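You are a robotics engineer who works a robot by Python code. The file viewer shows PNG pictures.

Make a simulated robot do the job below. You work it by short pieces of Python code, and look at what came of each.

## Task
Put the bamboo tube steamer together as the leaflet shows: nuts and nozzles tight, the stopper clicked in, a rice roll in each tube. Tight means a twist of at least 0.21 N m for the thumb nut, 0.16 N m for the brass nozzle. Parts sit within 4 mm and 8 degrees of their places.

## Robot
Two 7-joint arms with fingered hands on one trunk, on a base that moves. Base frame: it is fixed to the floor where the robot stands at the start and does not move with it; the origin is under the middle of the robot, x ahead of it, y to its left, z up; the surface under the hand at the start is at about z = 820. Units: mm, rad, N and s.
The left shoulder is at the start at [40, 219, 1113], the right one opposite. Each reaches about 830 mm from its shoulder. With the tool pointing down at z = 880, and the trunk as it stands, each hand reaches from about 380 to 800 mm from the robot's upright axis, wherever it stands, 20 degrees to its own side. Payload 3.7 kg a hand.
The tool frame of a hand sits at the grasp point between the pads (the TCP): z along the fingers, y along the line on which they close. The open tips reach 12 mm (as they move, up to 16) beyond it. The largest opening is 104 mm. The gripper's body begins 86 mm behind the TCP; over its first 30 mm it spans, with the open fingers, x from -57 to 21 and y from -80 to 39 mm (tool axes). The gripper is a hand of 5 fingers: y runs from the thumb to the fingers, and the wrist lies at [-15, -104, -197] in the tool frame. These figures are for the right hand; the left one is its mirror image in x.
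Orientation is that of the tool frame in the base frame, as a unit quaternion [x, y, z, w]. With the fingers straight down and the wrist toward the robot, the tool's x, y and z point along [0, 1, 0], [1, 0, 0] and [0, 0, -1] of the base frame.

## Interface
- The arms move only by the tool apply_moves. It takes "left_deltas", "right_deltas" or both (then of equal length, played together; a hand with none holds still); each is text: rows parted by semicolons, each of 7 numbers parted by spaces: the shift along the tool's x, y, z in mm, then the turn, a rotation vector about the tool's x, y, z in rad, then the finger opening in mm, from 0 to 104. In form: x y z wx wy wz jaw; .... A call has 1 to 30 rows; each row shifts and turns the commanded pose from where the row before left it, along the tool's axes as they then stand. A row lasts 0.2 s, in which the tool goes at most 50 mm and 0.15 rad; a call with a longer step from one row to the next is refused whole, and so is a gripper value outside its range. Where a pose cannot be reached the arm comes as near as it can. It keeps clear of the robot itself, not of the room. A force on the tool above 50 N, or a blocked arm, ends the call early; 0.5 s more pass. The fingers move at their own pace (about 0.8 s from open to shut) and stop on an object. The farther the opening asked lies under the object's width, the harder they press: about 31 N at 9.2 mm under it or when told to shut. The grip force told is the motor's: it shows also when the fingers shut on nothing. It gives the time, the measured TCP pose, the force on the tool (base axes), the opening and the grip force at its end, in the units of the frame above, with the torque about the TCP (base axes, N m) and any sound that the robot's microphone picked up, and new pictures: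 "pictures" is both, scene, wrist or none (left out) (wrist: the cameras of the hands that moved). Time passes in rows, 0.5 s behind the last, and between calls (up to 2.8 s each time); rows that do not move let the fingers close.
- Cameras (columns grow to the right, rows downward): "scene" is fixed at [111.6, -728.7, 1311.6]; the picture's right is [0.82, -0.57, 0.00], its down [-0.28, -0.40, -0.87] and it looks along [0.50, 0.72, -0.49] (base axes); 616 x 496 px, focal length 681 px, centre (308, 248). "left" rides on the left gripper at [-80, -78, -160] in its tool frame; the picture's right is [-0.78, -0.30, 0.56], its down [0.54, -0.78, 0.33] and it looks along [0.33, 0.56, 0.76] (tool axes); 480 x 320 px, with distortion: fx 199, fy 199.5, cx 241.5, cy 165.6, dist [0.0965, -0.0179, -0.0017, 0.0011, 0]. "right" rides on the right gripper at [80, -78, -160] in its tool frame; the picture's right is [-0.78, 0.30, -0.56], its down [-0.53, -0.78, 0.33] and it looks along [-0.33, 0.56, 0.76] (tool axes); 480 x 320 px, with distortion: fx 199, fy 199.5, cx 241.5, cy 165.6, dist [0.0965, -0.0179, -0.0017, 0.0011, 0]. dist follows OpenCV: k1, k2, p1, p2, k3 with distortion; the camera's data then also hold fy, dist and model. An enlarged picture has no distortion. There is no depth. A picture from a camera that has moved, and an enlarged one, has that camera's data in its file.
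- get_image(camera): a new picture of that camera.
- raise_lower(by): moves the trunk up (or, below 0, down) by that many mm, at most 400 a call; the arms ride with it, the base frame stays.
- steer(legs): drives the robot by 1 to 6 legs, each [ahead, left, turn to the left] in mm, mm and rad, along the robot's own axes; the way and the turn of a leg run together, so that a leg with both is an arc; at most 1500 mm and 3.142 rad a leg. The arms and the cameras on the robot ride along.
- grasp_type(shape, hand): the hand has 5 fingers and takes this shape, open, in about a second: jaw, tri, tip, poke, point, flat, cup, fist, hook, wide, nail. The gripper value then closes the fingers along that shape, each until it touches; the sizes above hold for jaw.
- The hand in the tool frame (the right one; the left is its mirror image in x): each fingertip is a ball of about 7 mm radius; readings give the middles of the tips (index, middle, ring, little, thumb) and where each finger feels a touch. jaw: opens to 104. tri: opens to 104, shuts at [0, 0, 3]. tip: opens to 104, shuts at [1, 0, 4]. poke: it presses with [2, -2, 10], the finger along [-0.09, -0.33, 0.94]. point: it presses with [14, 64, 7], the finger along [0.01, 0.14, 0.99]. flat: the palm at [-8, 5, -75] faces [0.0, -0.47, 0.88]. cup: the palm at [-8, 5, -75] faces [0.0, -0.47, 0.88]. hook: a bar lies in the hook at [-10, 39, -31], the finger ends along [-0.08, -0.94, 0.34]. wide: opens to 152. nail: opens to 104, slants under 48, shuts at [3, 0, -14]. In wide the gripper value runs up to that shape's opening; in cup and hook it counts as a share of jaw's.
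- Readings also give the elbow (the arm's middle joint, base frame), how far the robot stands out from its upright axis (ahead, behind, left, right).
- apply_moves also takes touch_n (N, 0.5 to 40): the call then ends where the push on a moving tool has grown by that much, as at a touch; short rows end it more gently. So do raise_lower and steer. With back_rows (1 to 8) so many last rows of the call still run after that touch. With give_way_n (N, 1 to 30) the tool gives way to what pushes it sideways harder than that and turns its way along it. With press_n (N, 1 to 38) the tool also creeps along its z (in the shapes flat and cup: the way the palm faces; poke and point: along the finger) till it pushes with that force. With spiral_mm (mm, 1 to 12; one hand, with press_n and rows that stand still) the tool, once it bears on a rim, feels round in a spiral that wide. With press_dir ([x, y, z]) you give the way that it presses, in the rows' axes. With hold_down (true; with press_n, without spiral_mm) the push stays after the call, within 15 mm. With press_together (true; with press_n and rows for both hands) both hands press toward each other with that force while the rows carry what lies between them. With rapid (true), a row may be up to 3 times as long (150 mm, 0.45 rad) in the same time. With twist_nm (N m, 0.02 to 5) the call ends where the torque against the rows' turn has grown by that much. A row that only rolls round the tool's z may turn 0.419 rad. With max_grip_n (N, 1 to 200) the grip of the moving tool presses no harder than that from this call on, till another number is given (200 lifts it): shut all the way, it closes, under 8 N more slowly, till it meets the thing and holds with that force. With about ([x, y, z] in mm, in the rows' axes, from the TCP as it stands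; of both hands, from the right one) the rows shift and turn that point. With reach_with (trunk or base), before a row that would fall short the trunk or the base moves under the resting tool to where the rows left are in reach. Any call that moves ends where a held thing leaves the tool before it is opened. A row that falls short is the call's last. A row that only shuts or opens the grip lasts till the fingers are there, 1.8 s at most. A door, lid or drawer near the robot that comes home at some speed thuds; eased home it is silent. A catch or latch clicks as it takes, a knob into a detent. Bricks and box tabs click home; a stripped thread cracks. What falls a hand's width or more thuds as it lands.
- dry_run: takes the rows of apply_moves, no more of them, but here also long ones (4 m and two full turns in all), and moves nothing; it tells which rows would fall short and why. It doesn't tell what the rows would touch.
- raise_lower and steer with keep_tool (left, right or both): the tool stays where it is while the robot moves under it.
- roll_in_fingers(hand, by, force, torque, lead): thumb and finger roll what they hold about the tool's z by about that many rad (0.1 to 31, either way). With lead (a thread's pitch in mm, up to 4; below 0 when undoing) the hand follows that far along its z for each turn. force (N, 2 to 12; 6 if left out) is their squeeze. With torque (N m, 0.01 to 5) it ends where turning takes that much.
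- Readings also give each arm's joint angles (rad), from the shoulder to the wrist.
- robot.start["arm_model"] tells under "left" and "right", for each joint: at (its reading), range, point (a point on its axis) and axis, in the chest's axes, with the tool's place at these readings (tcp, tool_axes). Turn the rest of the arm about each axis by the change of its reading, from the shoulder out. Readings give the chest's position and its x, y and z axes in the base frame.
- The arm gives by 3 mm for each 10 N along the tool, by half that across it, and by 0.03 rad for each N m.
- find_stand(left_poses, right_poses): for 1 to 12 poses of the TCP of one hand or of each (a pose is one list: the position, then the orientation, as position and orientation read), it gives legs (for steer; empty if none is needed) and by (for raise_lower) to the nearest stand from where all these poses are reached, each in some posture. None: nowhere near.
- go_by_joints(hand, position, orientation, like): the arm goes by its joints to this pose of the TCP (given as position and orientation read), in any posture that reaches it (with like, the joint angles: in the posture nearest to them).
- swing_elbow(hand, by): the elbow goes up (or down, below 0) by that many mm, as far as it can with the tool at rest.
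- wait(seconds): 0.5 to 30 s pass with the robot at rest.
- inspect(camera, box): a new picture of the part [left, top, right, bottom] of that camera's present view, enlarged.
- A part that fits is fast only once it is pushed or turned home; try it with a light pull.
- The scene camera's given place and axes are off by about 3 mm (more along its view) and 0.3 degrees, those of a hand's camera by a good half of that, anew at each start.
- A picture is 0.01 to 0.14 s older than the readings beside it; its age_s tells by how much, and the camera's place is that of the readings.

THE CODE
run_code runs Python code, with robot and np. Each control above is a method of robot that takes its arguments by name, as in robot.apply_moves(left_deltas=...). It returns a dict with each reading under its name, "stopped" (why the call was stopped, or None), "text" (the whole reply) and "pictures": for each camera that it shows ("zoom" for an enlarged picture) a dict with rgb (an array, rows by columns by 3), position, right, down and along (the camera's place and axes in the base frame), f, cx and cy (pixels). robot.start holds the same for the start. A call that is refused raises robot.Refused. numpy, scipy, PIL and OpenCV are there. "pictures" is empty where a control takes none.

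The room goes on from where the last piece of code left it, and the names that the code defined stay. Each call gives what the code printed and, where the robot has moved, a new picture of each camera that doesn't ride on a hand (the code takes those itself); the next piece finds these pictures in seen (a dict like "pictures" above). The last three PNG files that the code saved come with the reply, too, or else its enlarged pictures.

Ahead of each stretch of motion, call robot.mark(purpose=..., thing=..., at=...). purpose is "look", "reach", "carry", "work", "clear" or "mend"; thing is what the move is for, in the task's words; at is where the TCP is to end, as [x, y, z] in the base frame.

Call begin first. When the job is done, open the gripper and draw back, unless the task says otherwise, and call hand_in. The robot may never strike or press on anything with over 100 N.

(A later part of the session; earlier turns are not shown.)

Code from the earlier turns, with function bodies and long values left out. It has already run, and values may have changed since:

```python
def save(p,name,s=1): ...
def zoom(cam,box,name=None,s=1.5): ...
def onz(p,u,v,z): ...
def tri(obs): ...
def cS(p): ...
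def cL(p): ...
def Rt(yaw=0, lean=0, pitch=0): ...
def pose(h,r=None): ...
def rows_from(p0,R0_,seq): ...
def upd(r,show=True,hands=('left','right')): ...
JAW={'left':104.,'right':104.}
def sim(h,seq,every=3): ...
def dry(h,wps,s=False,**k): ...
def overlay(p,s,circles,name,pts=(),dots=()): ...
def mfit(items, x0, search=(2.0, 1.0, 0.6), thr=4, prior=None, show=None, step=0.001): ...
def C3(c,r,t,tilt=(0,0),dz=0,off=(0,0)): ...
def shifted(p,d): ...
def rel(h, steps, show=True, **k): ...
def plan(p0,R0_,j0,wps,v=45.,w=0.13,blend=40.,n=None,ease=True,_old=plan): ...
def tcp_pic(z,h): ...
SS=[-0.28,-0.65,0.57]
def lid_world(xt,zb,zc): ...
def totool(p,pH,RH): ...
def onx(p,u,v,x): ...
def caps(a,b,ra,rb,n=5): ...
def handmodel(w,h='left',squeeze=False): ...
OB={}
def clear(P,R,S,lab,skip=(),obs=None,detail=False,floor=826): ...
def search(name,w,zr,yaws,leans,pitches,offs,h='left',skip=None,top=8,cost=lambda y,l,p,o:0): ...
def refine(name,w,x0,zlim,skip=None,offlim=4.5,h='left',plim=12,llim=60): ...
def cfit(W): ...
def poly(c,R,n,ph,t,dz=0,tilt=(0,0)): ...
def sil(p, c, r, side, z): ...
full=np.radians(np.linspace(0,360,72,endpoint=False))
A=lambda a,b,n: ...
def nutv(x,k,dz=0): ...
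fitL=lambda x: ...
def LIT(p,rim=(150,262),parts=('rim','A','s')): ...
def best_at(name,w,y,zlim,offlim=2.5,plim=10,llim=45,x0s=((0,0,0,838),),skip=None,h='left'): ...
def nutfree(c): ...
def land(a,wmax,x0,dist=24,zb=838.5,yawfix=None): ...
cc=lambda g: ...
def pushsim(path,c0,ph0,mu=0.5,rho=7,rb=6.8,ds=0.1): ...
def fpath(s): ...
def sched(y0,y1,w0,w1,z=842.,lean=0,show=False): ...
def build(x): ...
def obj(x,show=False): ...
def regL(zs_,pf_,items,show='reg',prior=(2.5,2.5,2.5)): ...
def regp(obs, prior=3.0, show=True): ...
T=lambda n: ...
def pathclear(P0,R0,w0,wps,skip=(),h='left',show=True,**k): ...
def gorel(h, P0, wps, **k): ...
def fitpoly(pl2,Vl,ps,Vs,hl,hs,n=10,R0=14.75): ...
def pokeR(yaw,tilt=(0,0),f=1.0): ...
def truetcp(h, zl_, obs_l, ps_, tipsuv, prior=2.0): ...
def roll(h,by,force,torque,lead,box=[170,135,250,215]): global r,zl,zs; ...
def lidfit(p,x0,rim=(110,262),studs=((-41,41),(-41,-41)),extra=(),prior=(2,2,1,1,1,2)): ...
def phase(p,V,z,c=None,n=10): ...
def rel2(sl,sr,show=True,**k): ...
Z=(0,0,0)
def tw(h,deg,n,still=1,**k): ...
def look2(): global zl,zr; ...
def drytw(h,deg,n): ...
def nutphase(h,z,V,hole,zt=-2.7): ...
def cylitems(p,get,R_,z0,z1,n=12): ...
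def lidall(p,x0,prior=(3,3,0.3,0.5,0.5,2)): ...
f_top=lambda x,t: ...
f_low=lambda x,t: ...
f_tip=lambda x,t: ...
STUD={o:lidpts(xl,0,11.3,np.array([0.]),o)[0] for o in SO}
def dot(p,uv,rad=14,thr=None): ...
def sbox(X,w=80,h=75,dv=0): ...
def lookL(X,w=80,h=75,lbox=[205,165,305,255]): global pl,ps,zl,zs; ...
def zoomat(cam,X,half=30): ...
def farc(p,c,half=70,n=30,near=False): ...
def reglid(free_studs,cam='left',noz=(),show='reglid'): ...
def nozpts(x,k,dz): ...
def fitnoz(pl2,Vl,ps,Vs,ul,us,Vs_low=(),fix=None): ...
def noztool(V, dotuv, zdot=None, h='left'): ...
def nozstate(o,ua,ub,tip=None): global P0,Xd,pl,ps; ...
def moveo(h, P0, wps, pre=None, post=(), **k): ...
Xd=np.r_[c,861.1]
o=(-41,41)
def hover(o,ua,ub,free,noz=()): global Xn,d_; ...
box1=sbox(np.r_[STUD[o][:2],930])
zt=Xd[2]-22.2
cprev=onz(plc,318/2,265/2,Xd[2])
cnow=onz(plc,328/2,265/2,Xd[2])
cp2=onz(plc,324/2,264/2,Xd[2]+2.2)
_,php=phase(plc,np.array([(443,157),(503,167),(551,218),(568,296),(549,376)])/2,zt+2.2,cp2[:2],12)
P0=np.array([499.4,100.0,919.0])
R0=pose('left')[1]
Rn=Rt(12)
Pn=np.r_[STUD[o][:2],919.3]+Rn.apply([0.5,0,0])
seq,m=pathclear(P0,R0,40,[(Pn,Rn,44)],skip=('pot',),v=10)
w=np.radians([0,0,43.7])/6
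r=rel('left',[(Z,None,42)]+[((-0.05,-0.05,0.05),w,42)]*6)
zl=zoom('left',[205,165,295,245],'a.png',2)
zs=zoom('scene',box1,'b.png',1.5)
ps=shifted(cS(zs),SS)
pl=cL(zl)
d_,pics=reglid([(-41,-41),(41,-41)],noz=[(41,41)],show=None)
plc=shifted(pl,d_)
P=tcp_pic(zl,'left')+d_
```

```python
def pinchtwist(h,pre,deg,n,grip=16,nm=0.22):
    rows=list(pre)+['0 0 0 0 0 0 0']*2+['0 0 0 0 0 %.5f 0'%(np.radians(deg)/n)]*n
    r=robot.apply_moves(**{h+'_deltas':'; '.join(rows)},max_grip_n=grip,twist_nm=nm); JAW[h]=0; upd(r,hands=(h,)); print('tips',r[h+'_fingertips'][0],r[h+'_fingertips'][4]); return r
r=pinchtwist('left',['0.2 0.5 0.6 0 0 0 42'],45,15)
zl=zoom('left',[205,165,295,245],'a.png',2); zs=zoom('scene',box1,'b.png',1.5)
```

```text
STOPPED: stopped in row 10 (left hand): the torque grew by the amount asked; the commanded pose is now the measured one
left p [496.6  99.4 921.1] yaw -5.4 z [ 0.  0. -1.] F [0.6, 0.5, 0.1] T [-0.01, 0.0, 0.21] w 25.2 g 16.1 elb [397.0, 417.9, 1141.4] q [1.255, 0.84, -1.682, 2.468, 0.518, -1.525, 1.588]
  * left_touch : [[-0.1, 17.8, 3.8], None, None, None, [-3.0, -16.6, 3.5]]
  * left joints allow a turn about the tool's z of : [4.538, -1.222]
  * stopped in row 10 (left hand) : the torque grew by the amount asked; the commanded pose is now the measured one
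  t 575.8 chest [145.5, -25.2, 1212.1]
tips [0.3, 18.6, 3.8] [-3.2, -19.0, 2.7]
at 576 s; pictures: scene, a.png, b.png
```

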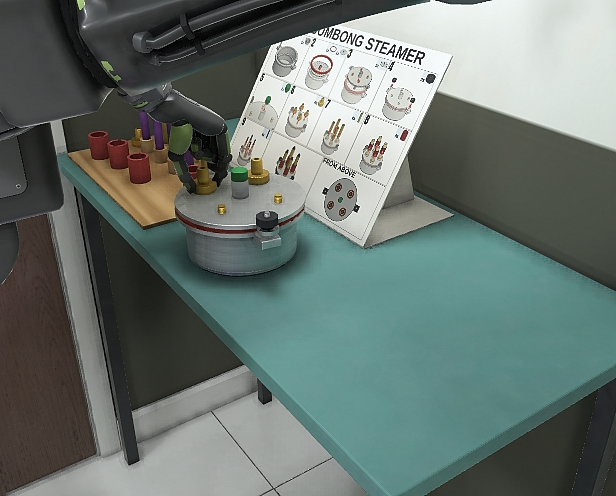

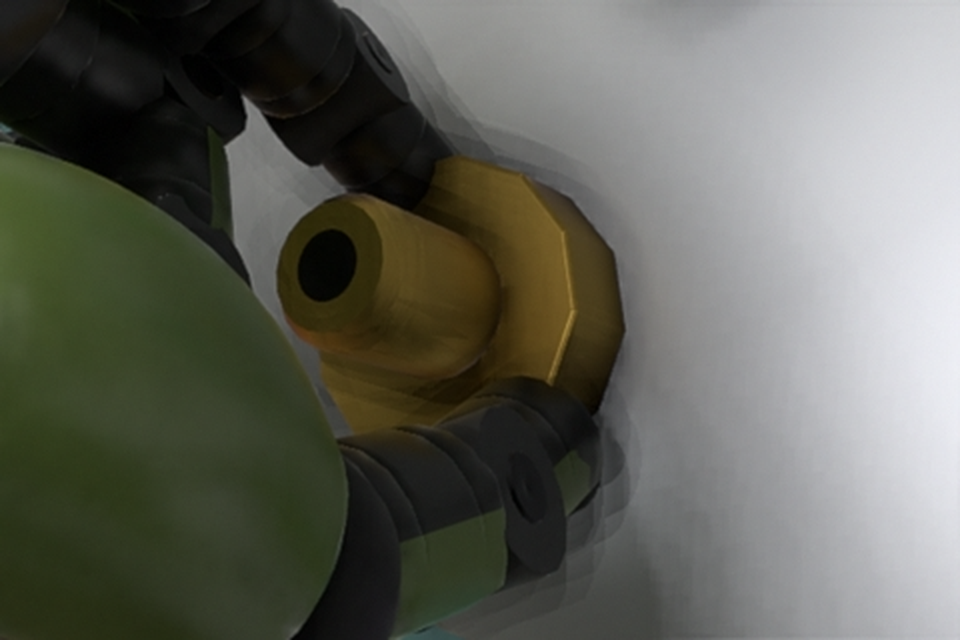

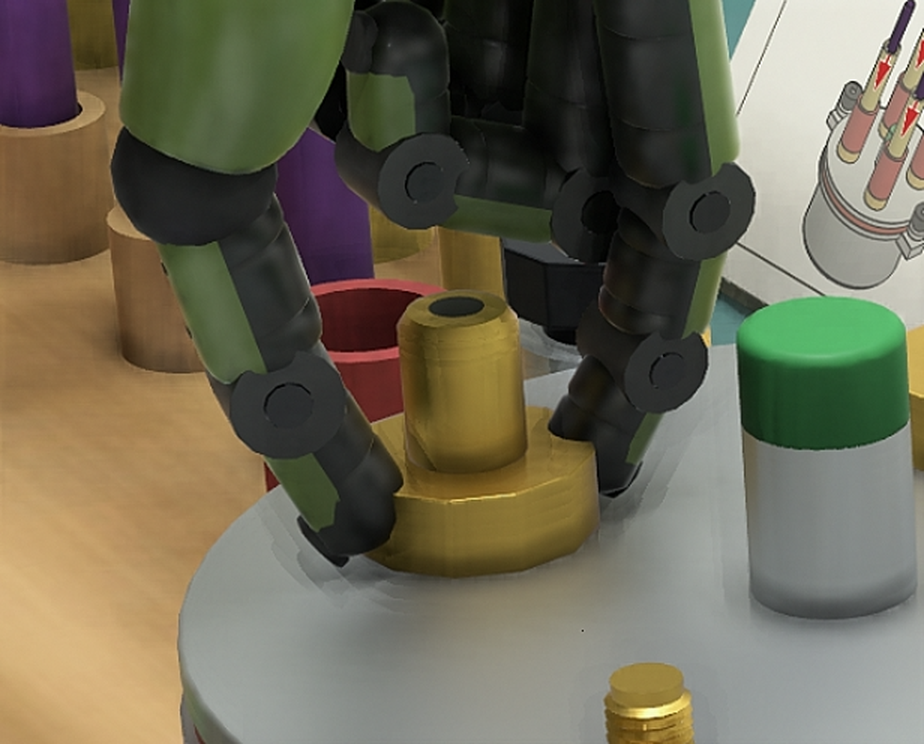

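```python
OB['Z%d%d'%o]=(*STUD[o][:2],8.4,941.8); OB['F%d%d'%o]=(*STUD[o][:2],18.5,919.5)
P0=np.array([497.9,99.9,919.4]); R0=pose('left')[1]
c=np.array(OB['N4'][:2]); Rg=Rt(33); Pg=np.r_[c,839.2]+Rg.apply([0.4,0,0])
wps=[(P0+[0,0,50],R0,43),(np.array([540,300,985]),Rt(10),42),(Pg+[0,-20,140],Rg,42),(Pg+[0,0,100],Rg,42),(Pg+[0,0,50],Rg,42)]
seq,m=pathclear(P0,R0,43,wps,v=40,blend=30)
sim('left',seq)
seq2,m=pathclear(Pg+[0,0,50],Rg,42,[(Pg,Rg,42)],skip=('N4f','N4'),v=10)
sim('left',seq+seq2,every=30)
res=dry('left',wps+[(Pg,Rg,42)],v=40,blend=30)
```

```text
[497.9  99.9 935. ] yaw -5 43 [('F-4141', 'index', 9.1), ('Z-4141', 'index', 13.7), ('pot', 'thumb', 17.3)]
[499.7 108.6 963.8] yaw -5 43 [('Z-4141', 'thumb', 21.6), ('F-4141', 'thumb', 35.2), ('STP', 'index', 38.9)]
[507.3 144.8 972.9] yaw -2 43 [('earA', 'index', 34.6), ('Z-4141', 'thumb', 43.9), ('F-4141', 'thumb', 52.6)]
[515.3 182.8 975.9] yaw 1 43 [('earA', 'index', 39.8), ('pot', 'index', 70.1), ('Z-4141', 'thumb', 74.8)]
[523.3 220.7 978.8] yaw 4 42 [('earA', 'index', 64.7), ('R1', 'index', 80.1), ('pot', 'thumb', 97.2)]
[531.3 258.7 981.8] yaw 7 42 [('R1', 'index', 53.9), ('T1', 'index', 80.5), ('leaflet', 'wrist', 99.0)]
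[539.  296.8 984.1] yaw 10 42 [('R1', 'index', 47.2), ('T1', 'index', 56.4), ('R2', 'index', 70.4)]
[545.2 335.2 984.1] yaw 14 42 [('T1', 'index', 48.4), ('R2', 'index', 49.3), ('R1', 'index', 57.0)]
[550.8 373.8 983. ] yaw 18 42 [('T2', 'index', 44.7), ('R2', 'index', 47.7), ('R3', 'index', 59.1)]
[556.4 412.3 982. ] yaw 22 42 [('R3', 'index', 45.7), ('T2', 'index', 45.9), ('T3', 'index', 48.7)]
[562.1 450.8 981. ] yaw 26 42 [('T3', 'index', 37.5), ('R3', 'thumb', 49.9), ('R4', 'index', 50.9)]
[567.7 489.3 979.9] yaw 30 42 [('T4', 'index', 36.8), ('R4', 'index', 46.5), ('T3', 'index', 48.8)]
[571.7 523.5 964.7] yaw 33 42 [('T4', 'index', 21.8), ('wall', 'little', 28.4), ('R4', 'thumb', 31.9)]
[571.7 535.7 928.1] yaw 33 42 [('T4', 'index', 16.0), ('wall', 'little', 16.2), ('R4', 'thumb', 19.1)]
[571.7 536.8 902.2] yaw 33 42 [('T4', 'index', 14.0), ('wall', 'little', 15.1), ('R4', 'thumb', 17.7)]
[571.7 536.8 889.2] yaw 33 42 [('T4', 'index', 11.4), ('wall', 'little', 15.1), ('R4', 'thumb', 16.0)]
   0 [498. 100. 935.] e0.0 elb [ 399.  417. 1149.] [ 1.29  0.85 -1.66  2.49  0.57 -1.53  1.58]
   3 [515. 183. 976.] e0.0 elb [ 324.  476. 1189.] [ 1.4   1.17 -1.57  2.51  0.76 -1.41  1.42]
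   6 [539. 297. 984.] e0.0 elb [ 232.  506. 1207.] [ 1.42  1.48 -1.55  2.36  0.88 -1.2   1.19]
   9 [556. 412. 982.] e0.0 elb [ 189.  509. 1213.] [ 1.42  1.62 -1.55  2.12  0.96 -1.08  1.05]
   12 [572. 523. 965.] e0.0 elb [ 188.  509. 1213.] [ 1.4   1.62 -1.57  1.79  1.02 -0.96  0.96]
   15 [572. 537. 889.] e0.0 elb [ 208.  508. 1204.] [ 1.29  1.56 -1.7   1.68  0.9  -0.74  1.09]
[571.7 536.8 885.4] yaw 33 42 [('T4', 'index', 10.6), ('wall', 'little', 15.1), ('R4', 'thumb', 15.5)]
[571.7 536.8 877.7] yaw 33 42 [('T4', 'index', 9.3), ('R4', 'thumb', 13.0), ('wall', 'little', 15.1)]
[571.7 536.8 868. ] yaw 33 42 [('T4', 'index', 7.8), ('R4', 'thumb', 10.4), ('wall', 'little', 15.1)]
[571.7 536.8 858.4] yaw 33 42 [('T4', 'palm', 5.8), ('R4', 'thumb', 9.6), ('H4', 'thumb', 14.9)]
[571.7 536.8 848.8] yaw 33 42 [('T4', 'palm', 5.7), ('R4', 'thumb', 8.9), ('floor', 'thumb', 14.0)]
[571.7 536.8 842.4] yaw 33 42 [('T4', 'palm', 5.7), ('floor', 'thumb', 7.6), ('R4', 'thumb', 8.6)]
[571.7 536.8 839.2] yaw 33 42 [('floor', 'thumb', 4.4), ('T4', 'palm', 5.7), ('R4', 'thumb', 8.4)]
   0 [498. 100. 935.] e0.0 elb [ 399.  417. 1149.] [ 1.29  0.85 -1.66  2.49  0.57 -1.53  1.58]
   22 [572. 537. 839.] e0.0 elb [ 228.  506. 1193.] [ 1.21  1.48 -1.77  1.6   0.78 -0.62  1.23]
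17 rows: every row is in reach
at 576 s; pictures: scene
```

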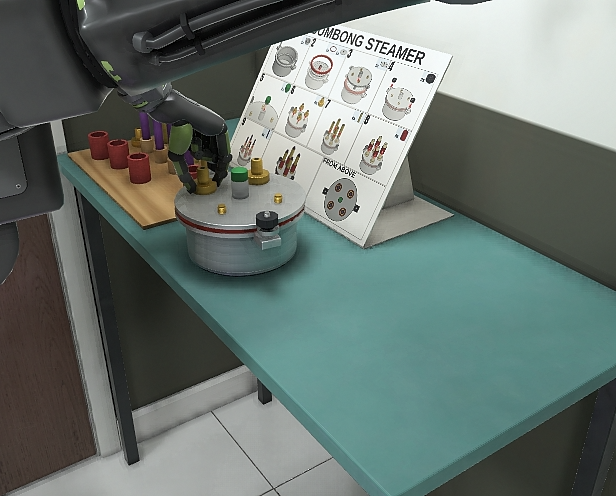

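```python
robot.mark(purpose='reach',thing='brass nozzle',at=Pg.round(1).tolist())
wps=[(P0+[0,0,50],R0,43),(np.array([540,300,980]),Rt(10),42),(Pg+[0,-30,132],Rg,42),(Pg+[0,-5,100],Rg,42)]
r=moveo('left',P0,wps,pre=43,v=40,blend=30)
lookL(np.r_[c,870],w=90,h=85,lbox=[190,130,340,250])
p=robot.get_image(camera='left')['pictures']['left']; save(p,'c.png',2)
```

```text
left p [503.4 117.2 965.1] yaw -3.9 z [ 0. -0. -1.] F [0.7, 0.4, -0.2] T [0.02, 0.03, 0.01] w 43.8 g 0.2 elb [386.0, 432.1, 1163.9] q [1.349, 0.915, -1.573, 2.515, 0.698, -1.552, 1.538]
  * left hand out of reach, approached as far as the arm can : row 4 (row 4: joint 4 at its end (1 is at the shoulder); short by 24.0 mm and 0.035 rad)
  * left joints allow a turn about the tool's z of : [4.538, -1.396]
  t 578.2 chest [145.2, -25.1, 1212.1]
at 578 s; pictures: scene, a.png, b.png, c.png
```

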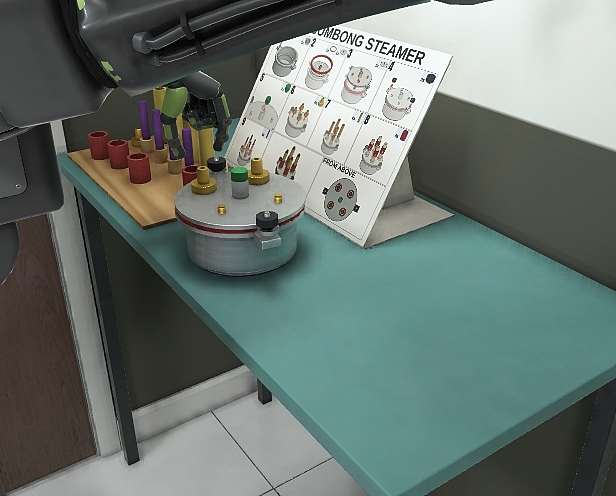

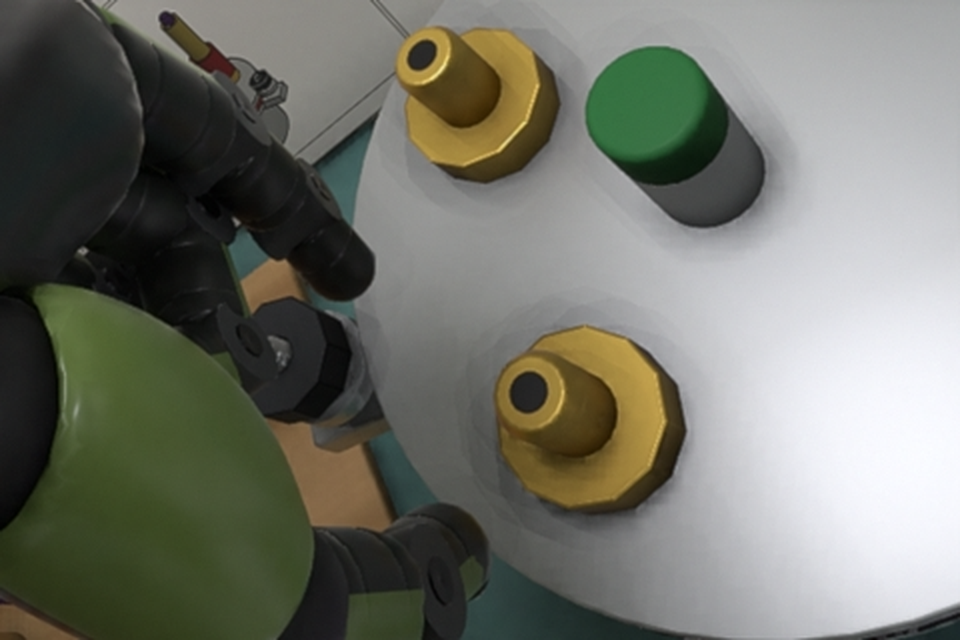

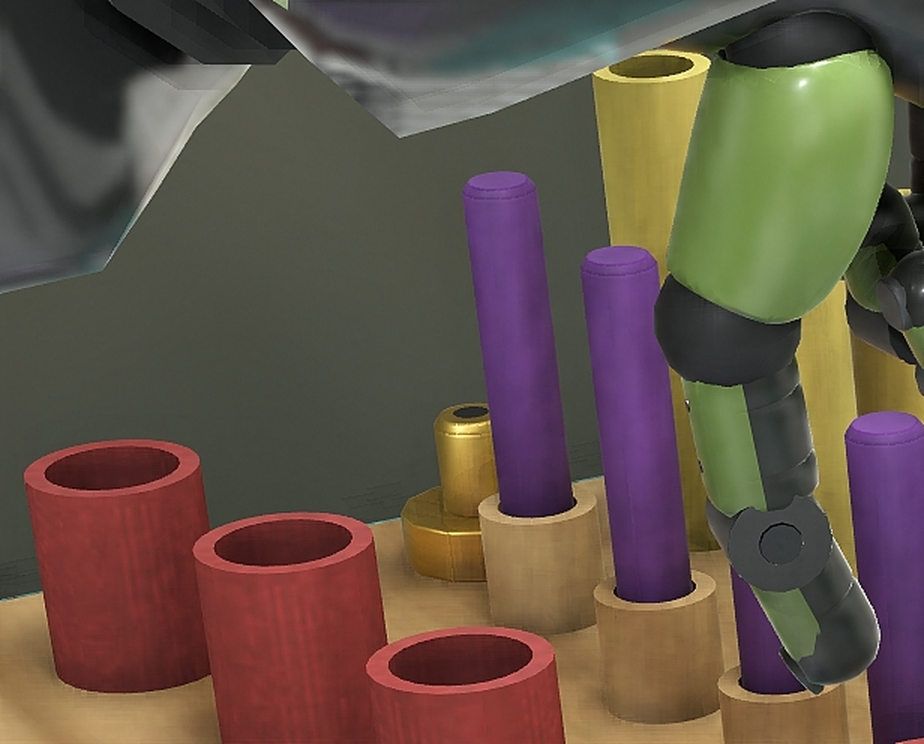

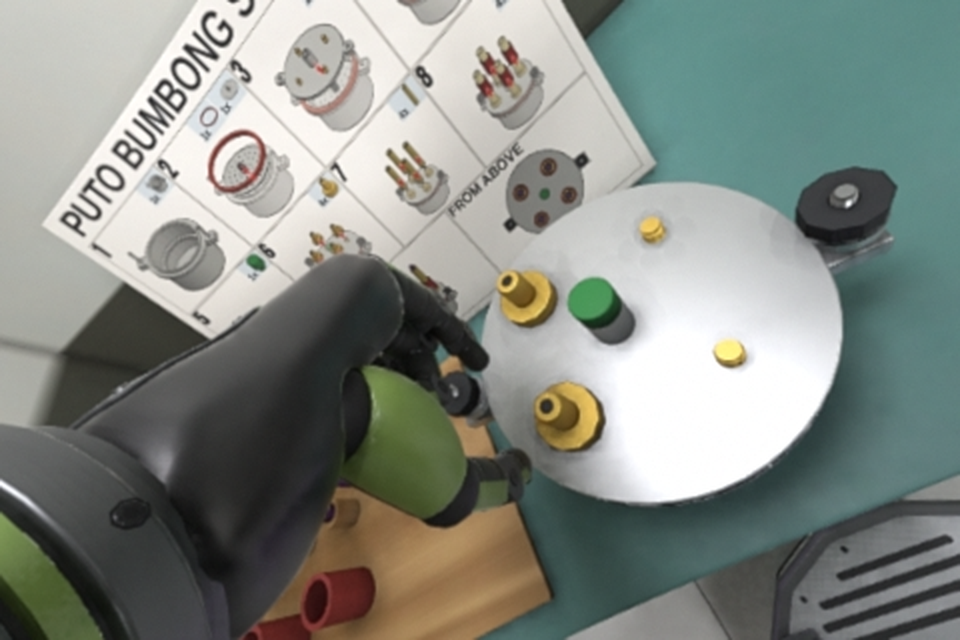

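```python
P0=pose('left')[0]+[0.8,0.5,-1.5]; R0=pose('left')[1]
wps=[(np.array([550,170,970]),Rt(0),42),(np.array([562,330,975]),Rt(15),42),(Pg+[0,-30,132],Rg,42),(Pg+[0,-5,100],Rg,42)]
seq,m=pathclear(P0,R0,43,wps,v=40,blend=30,show=False); print(m)
res=dry('left',wps,v=40,blend=30)
if 'every row' in res['text']:
    r=moveo('left',P0,wps,v=40,blend=30)
    lookL(np.r_[c,870],w=90,h=85,lbox=[190,130,340,250])
    p=robot.get_image(camera='left')['pictures']['left']; save(p,'c.png',2)
```

```text
11.1
13 rows: every row is in reach
left p [571.6 532.8 941.7] yaw 32.6 z [ 0.    0.01 -1.  ] F [0.9, -0.2, -1.1] T [0.0, -0.01, 0.0] w 43.8 g 0.1 elb [188.8, 512.7, 1211.2] q [1.239, 1.609, -1.482, 1.768, 0.984, -0.899, 0.988]
  * left joints allow a turn about the tool's z of : [2.269, -2.793]
  t 581.8 chest [143.9, -22.4, 1212.0]
at 582 s; pictures: scene, a.png, b.png, c.png
```

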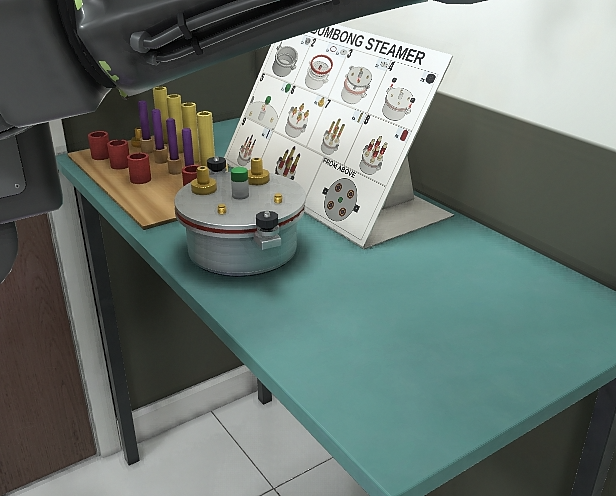

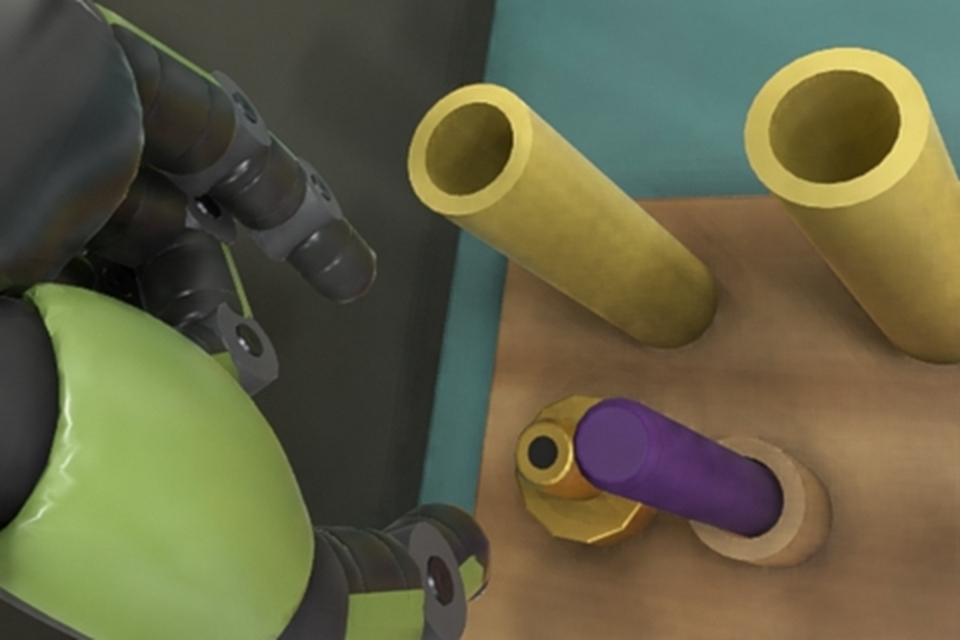

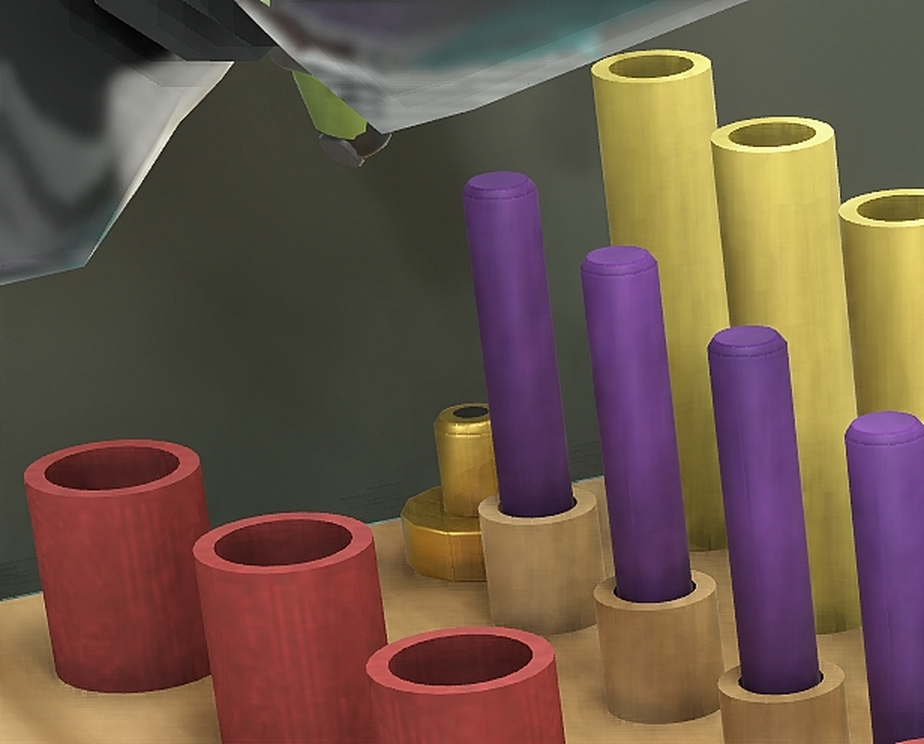

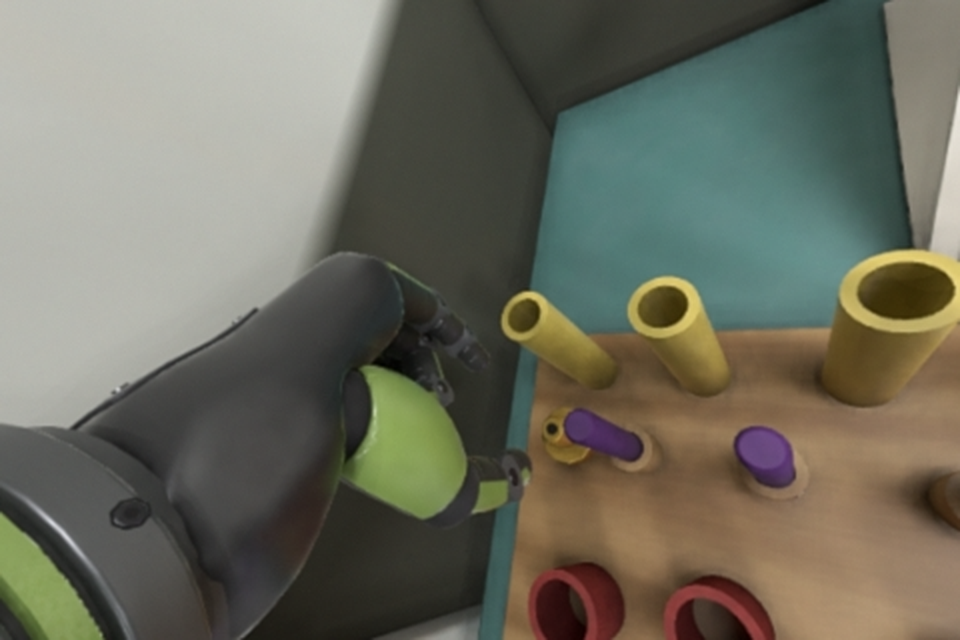

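```python
def regtops(names,cam='left',p0=None,show=None):
    it=[]
    for n in names:
        x,y,rr,zt_=OB[n]; p=zoomat(cam,[x,y,zt_],30)
        if p is None: continue
        rads={'T':(13.15,8.75),'S':(18.5,14.5),'R':(6.0,)}[n[0]]
        for q in rads: it.append(((lambda d,p=p:shifted(p,d)),lambda d,t,q=q,X=np.array([x,y,zt_]):C3(X,q,t,(0,0),0),full[::2]))
    return mfit(it,[0,0,0.],search=(3,1.5,.7),prior=(2,2,2),show=show)
d_=regtops(['T4','T3','T2','S4','S3'],show='tops')
plc=shifted(pl,d_); P0=tcp_pic(zl,'left')+d_; print('tcp',P0)
ul=dot(pl,(543/2,452/2),rad=10); us=np.array([471,412])/1.5
print('dot',onz(plc,*ul,861.0),tri([(plc,*ul),(ps,*us)]),c)
print('R4 top',tri([(plc,613/2,440/2),(ps,499/1.5,181/1.5)]))
print('table edge',onz(plc,497/2,0,820),onz(plc,420/2,500/2,820))
phase(plc,np.array([(525,503),(553,532),(589,543),(623,529),(541,410),(574,394)])/2,838.8,onz(plc,*ul,861.0)[:2],12)
overlay(plc,2,[],'a.png',dots=[C3(np.array([*OB[n][:2],OB[n][3]]),OB[n][2],full,(0,0),0) for n in('T4','T3','R4','H4','N4')]+[C3(np.r_[c,838.8],18.3,full,(0,0),0)])
```

```text
tops [-2.15  0.41 -1.95] [(35, 0.03), (20, 0.48), (35, 0.04), (12, 0.54), (30, 0.05), (8, 0.55), (25, 0.12), (26, 0.3)]
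tcp [570.64 533.15 939.46]
dot [572.   535.93 861.  ] (array([571.89, 535.8 , 861.34]), array([0.08, 0.08])) [571.96 536.48]
R4 top (array([568.81, 492.12, 926.64]), array([0.24, 0.24]))
table edge [721.91 592.48 820.  ] [558.22 592.55 820.  ]
centre [572.21 535.35] R 18.3 vertex phase 12.5 [ 8. 12. 14. 13. 14. 13.]
at 582 s; pictures: a.png
```

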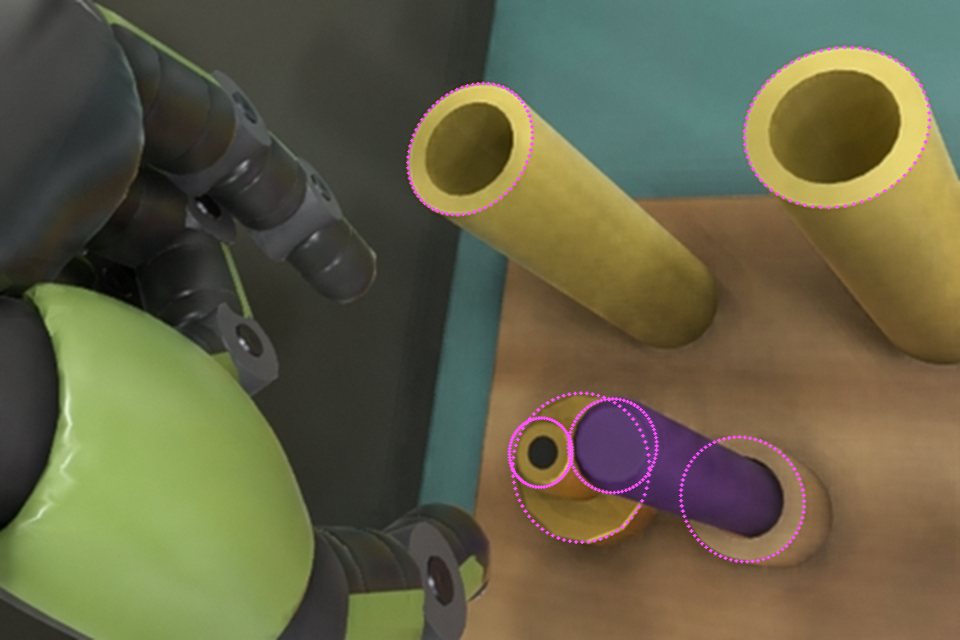

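```python
c=np.array([572.0,535.7]); Rg=Rt(31); Pg=np.r_[c,839.4]+Rg.apply([0.4,0,0])
wps=[(Pg+[0,0,75],Rg,42),(Pg,Rg,42)]
seq,m=pathclear(P0,pose('left')[1],42,wps,skip=('N4f','N4'),v=12,blend=15,show=False); print(m)
r=moveo('left',P0,wps,v=12,blend=15,touch_n=2.5)
lookL(np.r_[c,850])
```

```text
4.6
left p [573.3 534.  841.5] yaw 31.1 z [-0. -0. -1.] F [0.0, 0.5, 0.3] T [0.0, -0.01, 0.01] w 43.8 g 0.1 elb [220.2, 508.4, 1188.3] q [1.061, 1.491, -1.592, 1.614, 0.806, -0.639, 1.171]
  * left joints allow a turn about the tool's z of : [0.175, -2.443]
  t 586.3 chest [144.1, -22.4, 1212.0]
at 586 s; pictures: scene, a.png, b.png
```

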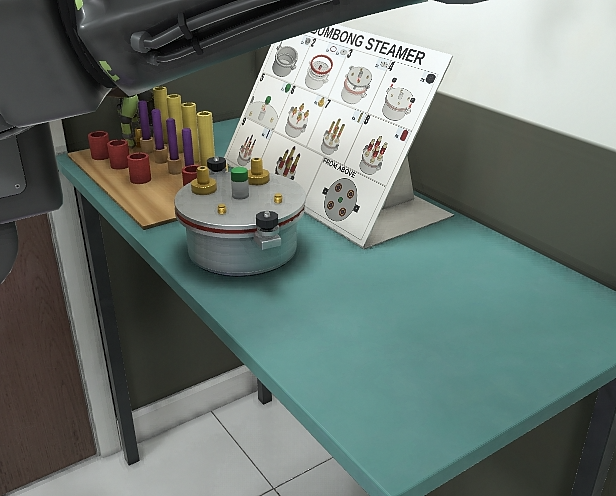

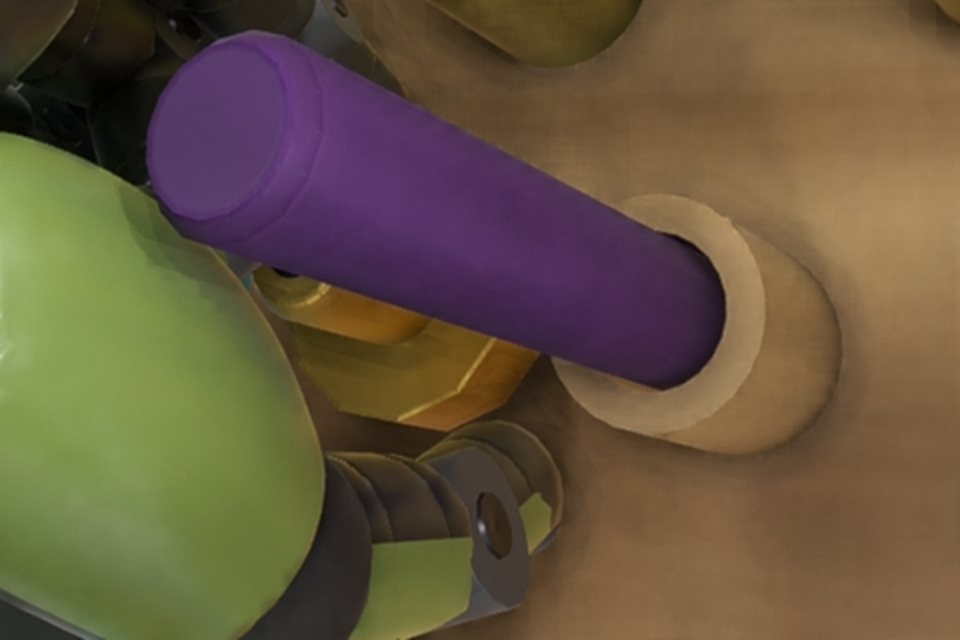

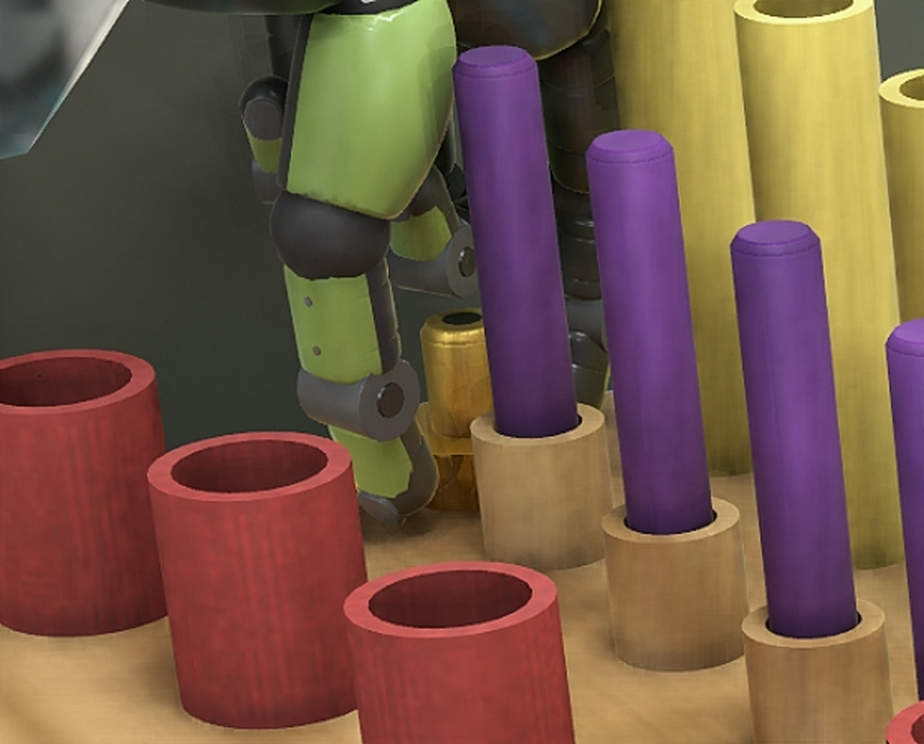

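```python
it=[((lambda d:shifted(pl,d)),lambda d,t:C3(np.array([568.3,492.0,853]),13.05,t,(0,0),0),A(150,360,40))]
for n in ('T3','T2','S4','S3'):
    x,y,rr,z_=OB[n]; p=zoomat('left',[x,y,z_],35)
    if p is not None: it.append(((lambda d,p=p:shifted(p,d)),lambda d,t,q=(13.15 if n[0]=='T' else 18.5),X=np.array([x,y,z_]):C3(X,q,t,(0,0),0),full[::2]))
d_=mfit(it,[-2,0.4,-2.],search=(3,1.5,.7),prior=(2,2,2),show='reg')
P0=tcp_pic(zl,'left')+d_; plc=shifted(pl,d_); print(P0,'dot in tool',pose('left')[1].inv().apply(np.r_[c,861.1]-P0))
overlay(plc,2,[],'a.png',dots=[C3(np.r_[c,838.8],18.3,full,(0,0),0),C3(np.r_[c,861],3.86,full[::3],(0,0),0),C3(np.array([568.3,492.0,853]),13.05,full,(0,0),0)])
```

```text
reg [-1.91 -0.13 -1.68] [(40, 0.09), (36, 0.07)]
[571.91 534.34 840.51] dot in tool [  1.08   0.71 -20.59]
at 586 s; pictures: a.png
```

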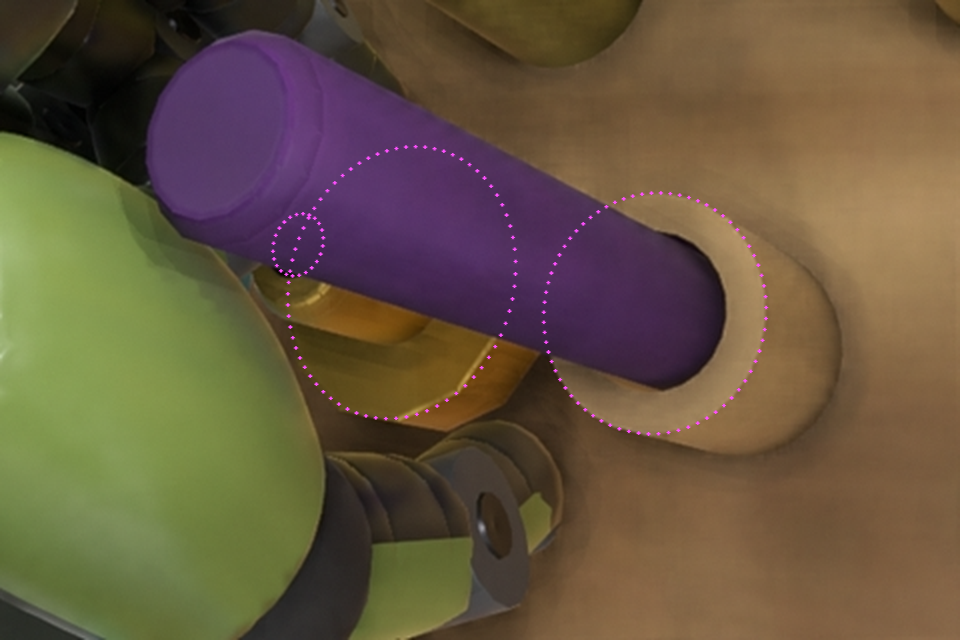

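```python
R=pose('left')[1]; d=R.apply([1.6,0.5,1.2])
r=rel('left',[(d,None,42),(Z,None,42),(Z,None,0),(Z,None,0)],max_grip_n=9); print(r['left_fingertips'])
lookL(np.r_[c,850])
for k in('N4','N4f'): OB.pop(k)
P0=P0+d; R0=pose('left')[1]
o=(41,-41); Rp=Rt(22); Pp=np.r_[STUD[o][:2],918.1+13+8]
wps=[(P0+[0,0,130],R0,0),(np.array([565,300,975]),Rt(15),0),(np.array([565,40,972]),Rp,0),(Pp,Rp,0)]
seq,m=pathclear(P0,R0,33,[(a,b,33) for a,b,_ in wps],v=40,blend=30)
sim('left',seq); res=dry('left',wps,v=40,blend=30)
for y in (50,35,20,5,-10,-25,-40):
    S,lab=handmodel(43,'left'); R_=Rt(y); P=np.r_[STUD[o][:2],919]
    print(y,clear(P,R_,S,lab,skip=('pot',),detail=True,floor=820)[:2])
```

```text
left p [573.8 536.8 841.3] yaw 31.1 z [-0. -0. -1.] F [1.2, 0.6, 0.5] T [0.01, -0.04, 0.01] w 31.9 g 8.7 elb [221.2, 509.3, 1189.0] q [1.059, 1.492, -1.592, 1.611, 0.808, -0.632, 1.169]
  * left_mean force : [-0.01, 0.03, -0.04]
  * left_touch : [[-1.1, 17.4, 3.3], None, None, None, [1.2, -17.5, 1.9]]
  * right_mean force : [-0.25, 0.06, 0.11]
  * left joints allow a turn about the tool's z of : [0.175, -2.443]
  t 588.1 chest [144.1, -22.4, 1212.0]
[[-0.4, 21.2, 4.6], [7.7, -3.8, -51.2], [25.2, -7.1, -58.5], [36.3, -8.3, -64.6], [0.0, -24.1, 2.3]]
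[571.5 536.  854.7] yaw 31 33 [('T4', 'palm', 4.9), ('R4', 'thumb', 9.9), ('H4', 'thumb', 14.7)]
[571.5 536.  885.5] yaw 31 33 [('T4', 'index', 8.8), ('wall', 'little', 15.5), ('R4', 'thumb', 15.7)]
[571.5 536.  924. ] yaw 31 33 [('T4', 'index', 14.3), ('wall', 'little', 15.5), ('R4', 'thumb', 19.7)]
[571.3 529.3 960.9] yaw 31 33 [('T4', 'index', 21.6), ('wall', 'little', 22.1), ('R4', 'thumb', 31.1)]
[570.3 493.4 970.3] yaw 28 33 [('T4', 'index', 28.4), ('R4', 'thumb', 35.7), ('T3', 'index', 43.6)]
[569.3 454.9 971.3] yaw 26 33 [('T3', 'index', 27.5), ('R3', 'thumb', 38.1), ('R4', 'index', 42.7)]
[568.2 416.5 972.2] yaw 23 33 [('T2', 'index', 36.2), ('T3', 'index', 36.6), ('R3', 'index', 37.7)]
[567.2 378.  973.1] yaw 20 33 [('T2', 'index', 29.8), ('R2', 'thumb', 39.1), ('R3', 'index', 51.7)]
[566.1 339.6 974. ] yaw 18 33 [('T1', 'index', 32.5), ('R2', 'index', 41.3), ('T2', 'index', 47.5)]
[565.2 301.1 974.7] yaw 16 33 [('T1', 'index', 35.4), ('R1', 'index', 39.9), ('R2', 'index', 62.3)]
[565.  262.6 974.6] yaw 16 33 [('R1', 'index', 46.6), ('T1', 'index', 58.1), ('earA', 'thumb', 89.3)]
[565.  224.2 974.1] yaw 17 33 [('earA', 'thumb', 56.7), ('R1', 'index', 71.4), ('T1', 'ring', 89.7)]
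[565.  185.7 973.7] yaw 18 33 [('earA', 'thumb', 35.9), ('pot', 'thumb', 64.8), ('Z-4141', 'thumb', 79.5)]
[565.  147.2 973.2] yaw 19 33 [('earA', 'thumb', 34.5), ('Z-4141', 'thumb', 50.8), ('pot', 'thumb', 55.6)]
[565.  108.7 972.8] yaw 20 33 [('Z4141', 'index', 30.8), ('Z-4141', 'thumb', 37.3), ('STP', 'thumb', 37.3)]
[565.   70.2 972.3] yaw 21 33 [('STP', 'thumb', 15.4), ('Z4141', 'index', 20.3), ('F4141', 'index', 42.5)]
[564.9  33.3 963.1] yaw 22 33 [('STP', 'thumb', 14.0), ('Z4141', 'index', 31.8), ('F4141', 'index', 40.0)]
[564.7  12.9 947.7] yaw 22 33 [('STP', 'thumb', 28.7), ('pot', 'thumb', 30.1), ('Z4141', 'ring', 39.7)]
[564.6   3.3 939.1] yaw 22 33 [('pot', 'thumb', 21.5), ('STP', 'ring', 29.8), ('earB', 'thumb', 31.9)]
   0 [572. 536. 855.] e0.0 elb [ 218.  510. 1194.] [ 1.08  1.51 -1.58  1.63  0.84 -0.65  1.13]
   3 [571. 529. 961.] e0.0 elb [ 187.  512. 1215.] [ 1.24  1.62 -1.43  1.77  1.06 -0.91  0.9 ]
   6 [568. 416. 972.] e0.0 elb [ 202.  512. 1210.] [ 1.26  1.57 -1.41  2.07  0.93 -1.07  1.08]
   9 [565. 301. 975.] e0.0 elb [ 261.  502. 1192.] [ 1.27  1.38 -1.4   2.27  0.83 -1.28  1.28]
   12 [565. 186. 974.] e0.0 elb [ 370.  446. 1161.] [ 1.29  0.98 -1.42  2.32  0.75 -1.65  1.6 ]
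   15 [565.  70. 972.] e0.0 elb [ 457.  338. 1139.] [ 1.3   0.53 -1.45  2.18  0.74 -1.92  1.84]
   18 [565.   3. 939.] e0.2 elb [ 476.  271. 1116.] [ 1.25  0.31 -1.52  2.01  0.67 -1.94  1.93]
19 rows: every row is in reach
50 [('STP', 'little', 7.8), ('earB', 'thumb', 16.9)]
35 [('STP', 'little', 10.7), ('earB', 'thumb', 18.0)]
20 [('STP', 'little', 14.1), ('earB', 'thumb', 23.0)]
5 [('STP', 'little', 17.8), ('Z4141', 'little', 26.6)]
-10 [('STP', 'thumb', 20.5), ('Z4141', 'little', 31.6)]
-25 [('STP', 'thumb', 11.2), ('Z4141', 'little', 35.6)]
-40 [('STP', 'thumb', 3.3), ('Z4141', 'little', 40.0)]
at 588 s; pictures: scene, a.png, b.png
```

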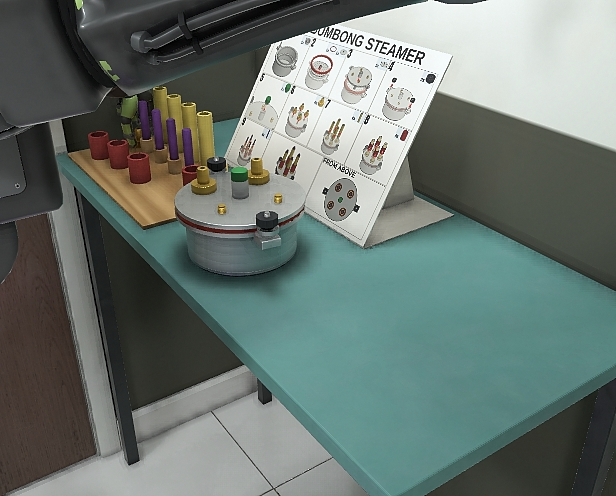

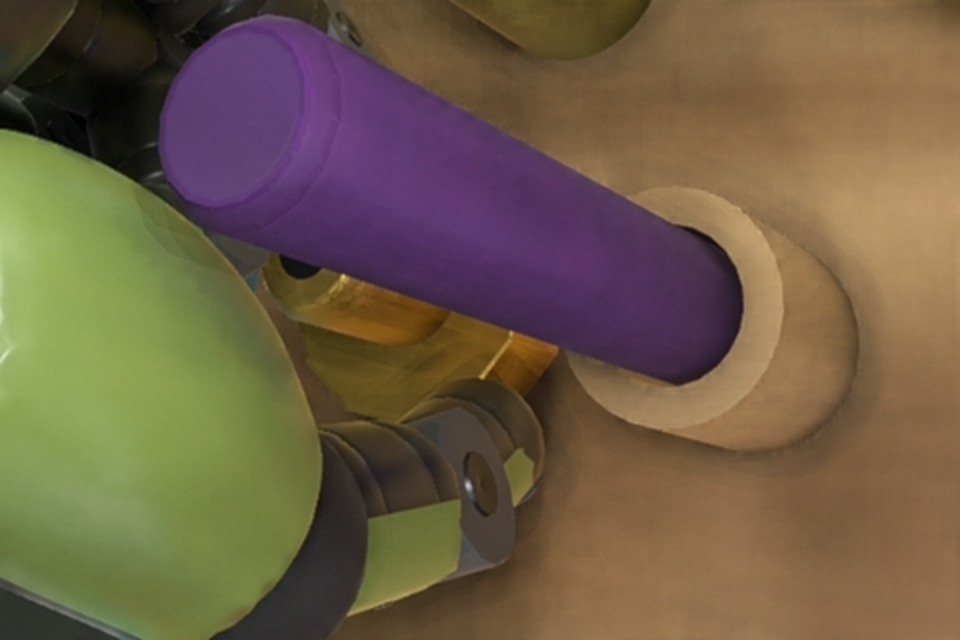

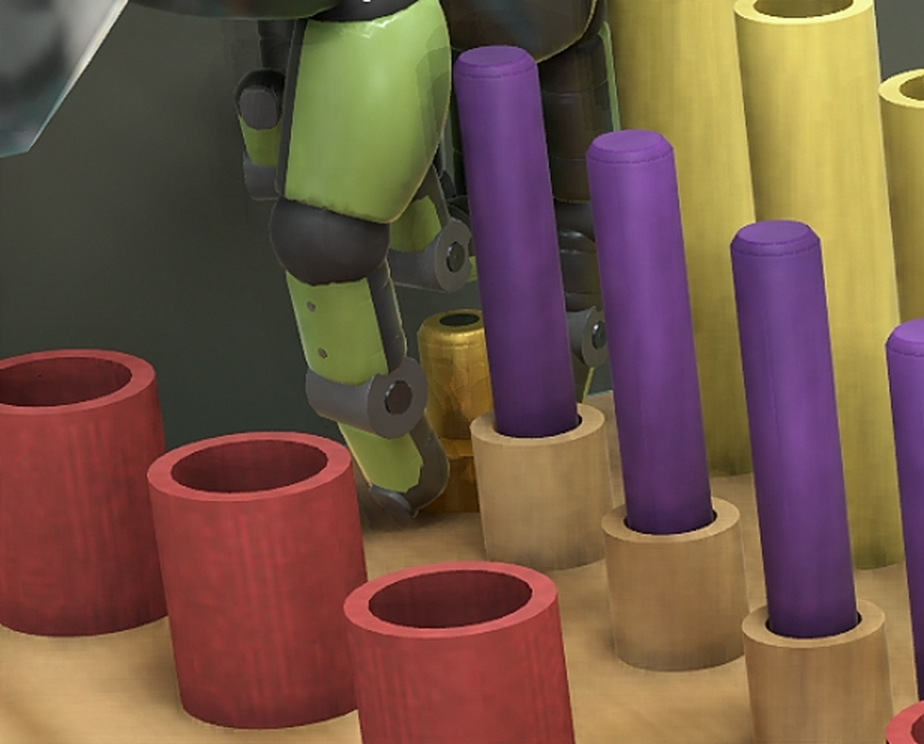

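```python
Rp=Rt(15)
robot.mark(purpose='carry',thing='brass nozzle',at=[*STUD[o][:2].round(1).tolist(),925])
wps=[(P0+[0,0,130],R0,0),(np.array([565,300,975]),Rt(15),0),(np.array([567,22,972]),Rp,0),(Pp,Rp,0)]
seq=[(P0+[0,0,3],R0,0),(P0+[0,0,11],R0,0)]+plan(P0+[0,0,11],R0,0,wps,v=36,blend=30)
r=robot.apply_moves(left_deltas=rows_from(P0,R0,seq)); upd(r,hands=('left',)); print(r['left_fingertips'])
lookL(np.r_[STUD[o][:2],930])
```

```text
left p [567.5   4.3 940.9] yaw 15.2 z [-0.   -0.01 -1.  ] F [0.3, -0.1, -1.6] T [0.02, 0.0, -0.02] w 31.9 g 9.2 elb [479.1, 282.9, 1147.9] q [1.354, 0.353, -1.616, 2.051, 0.73, -1.794, 1.904]
  * left_touch : [[-0.5, 18.9, 4.0], None, None, None, [-1.0, -18.0, 2.8]]
  * left joints allow a turn about the tool's z of : [4.538, -1.222]
  t 593.8 chest [144.6, -24.6, 1214.3]
[[-0.4, 21.2, 4.6], [8.2, -2.8, -58.1], [26.2, -4.2, -64.5], [37.0, -6.1, -69.1], [-0.3, -22.7, 2.7]]
at 594 s; pictures: scene, a.png, b.png
```

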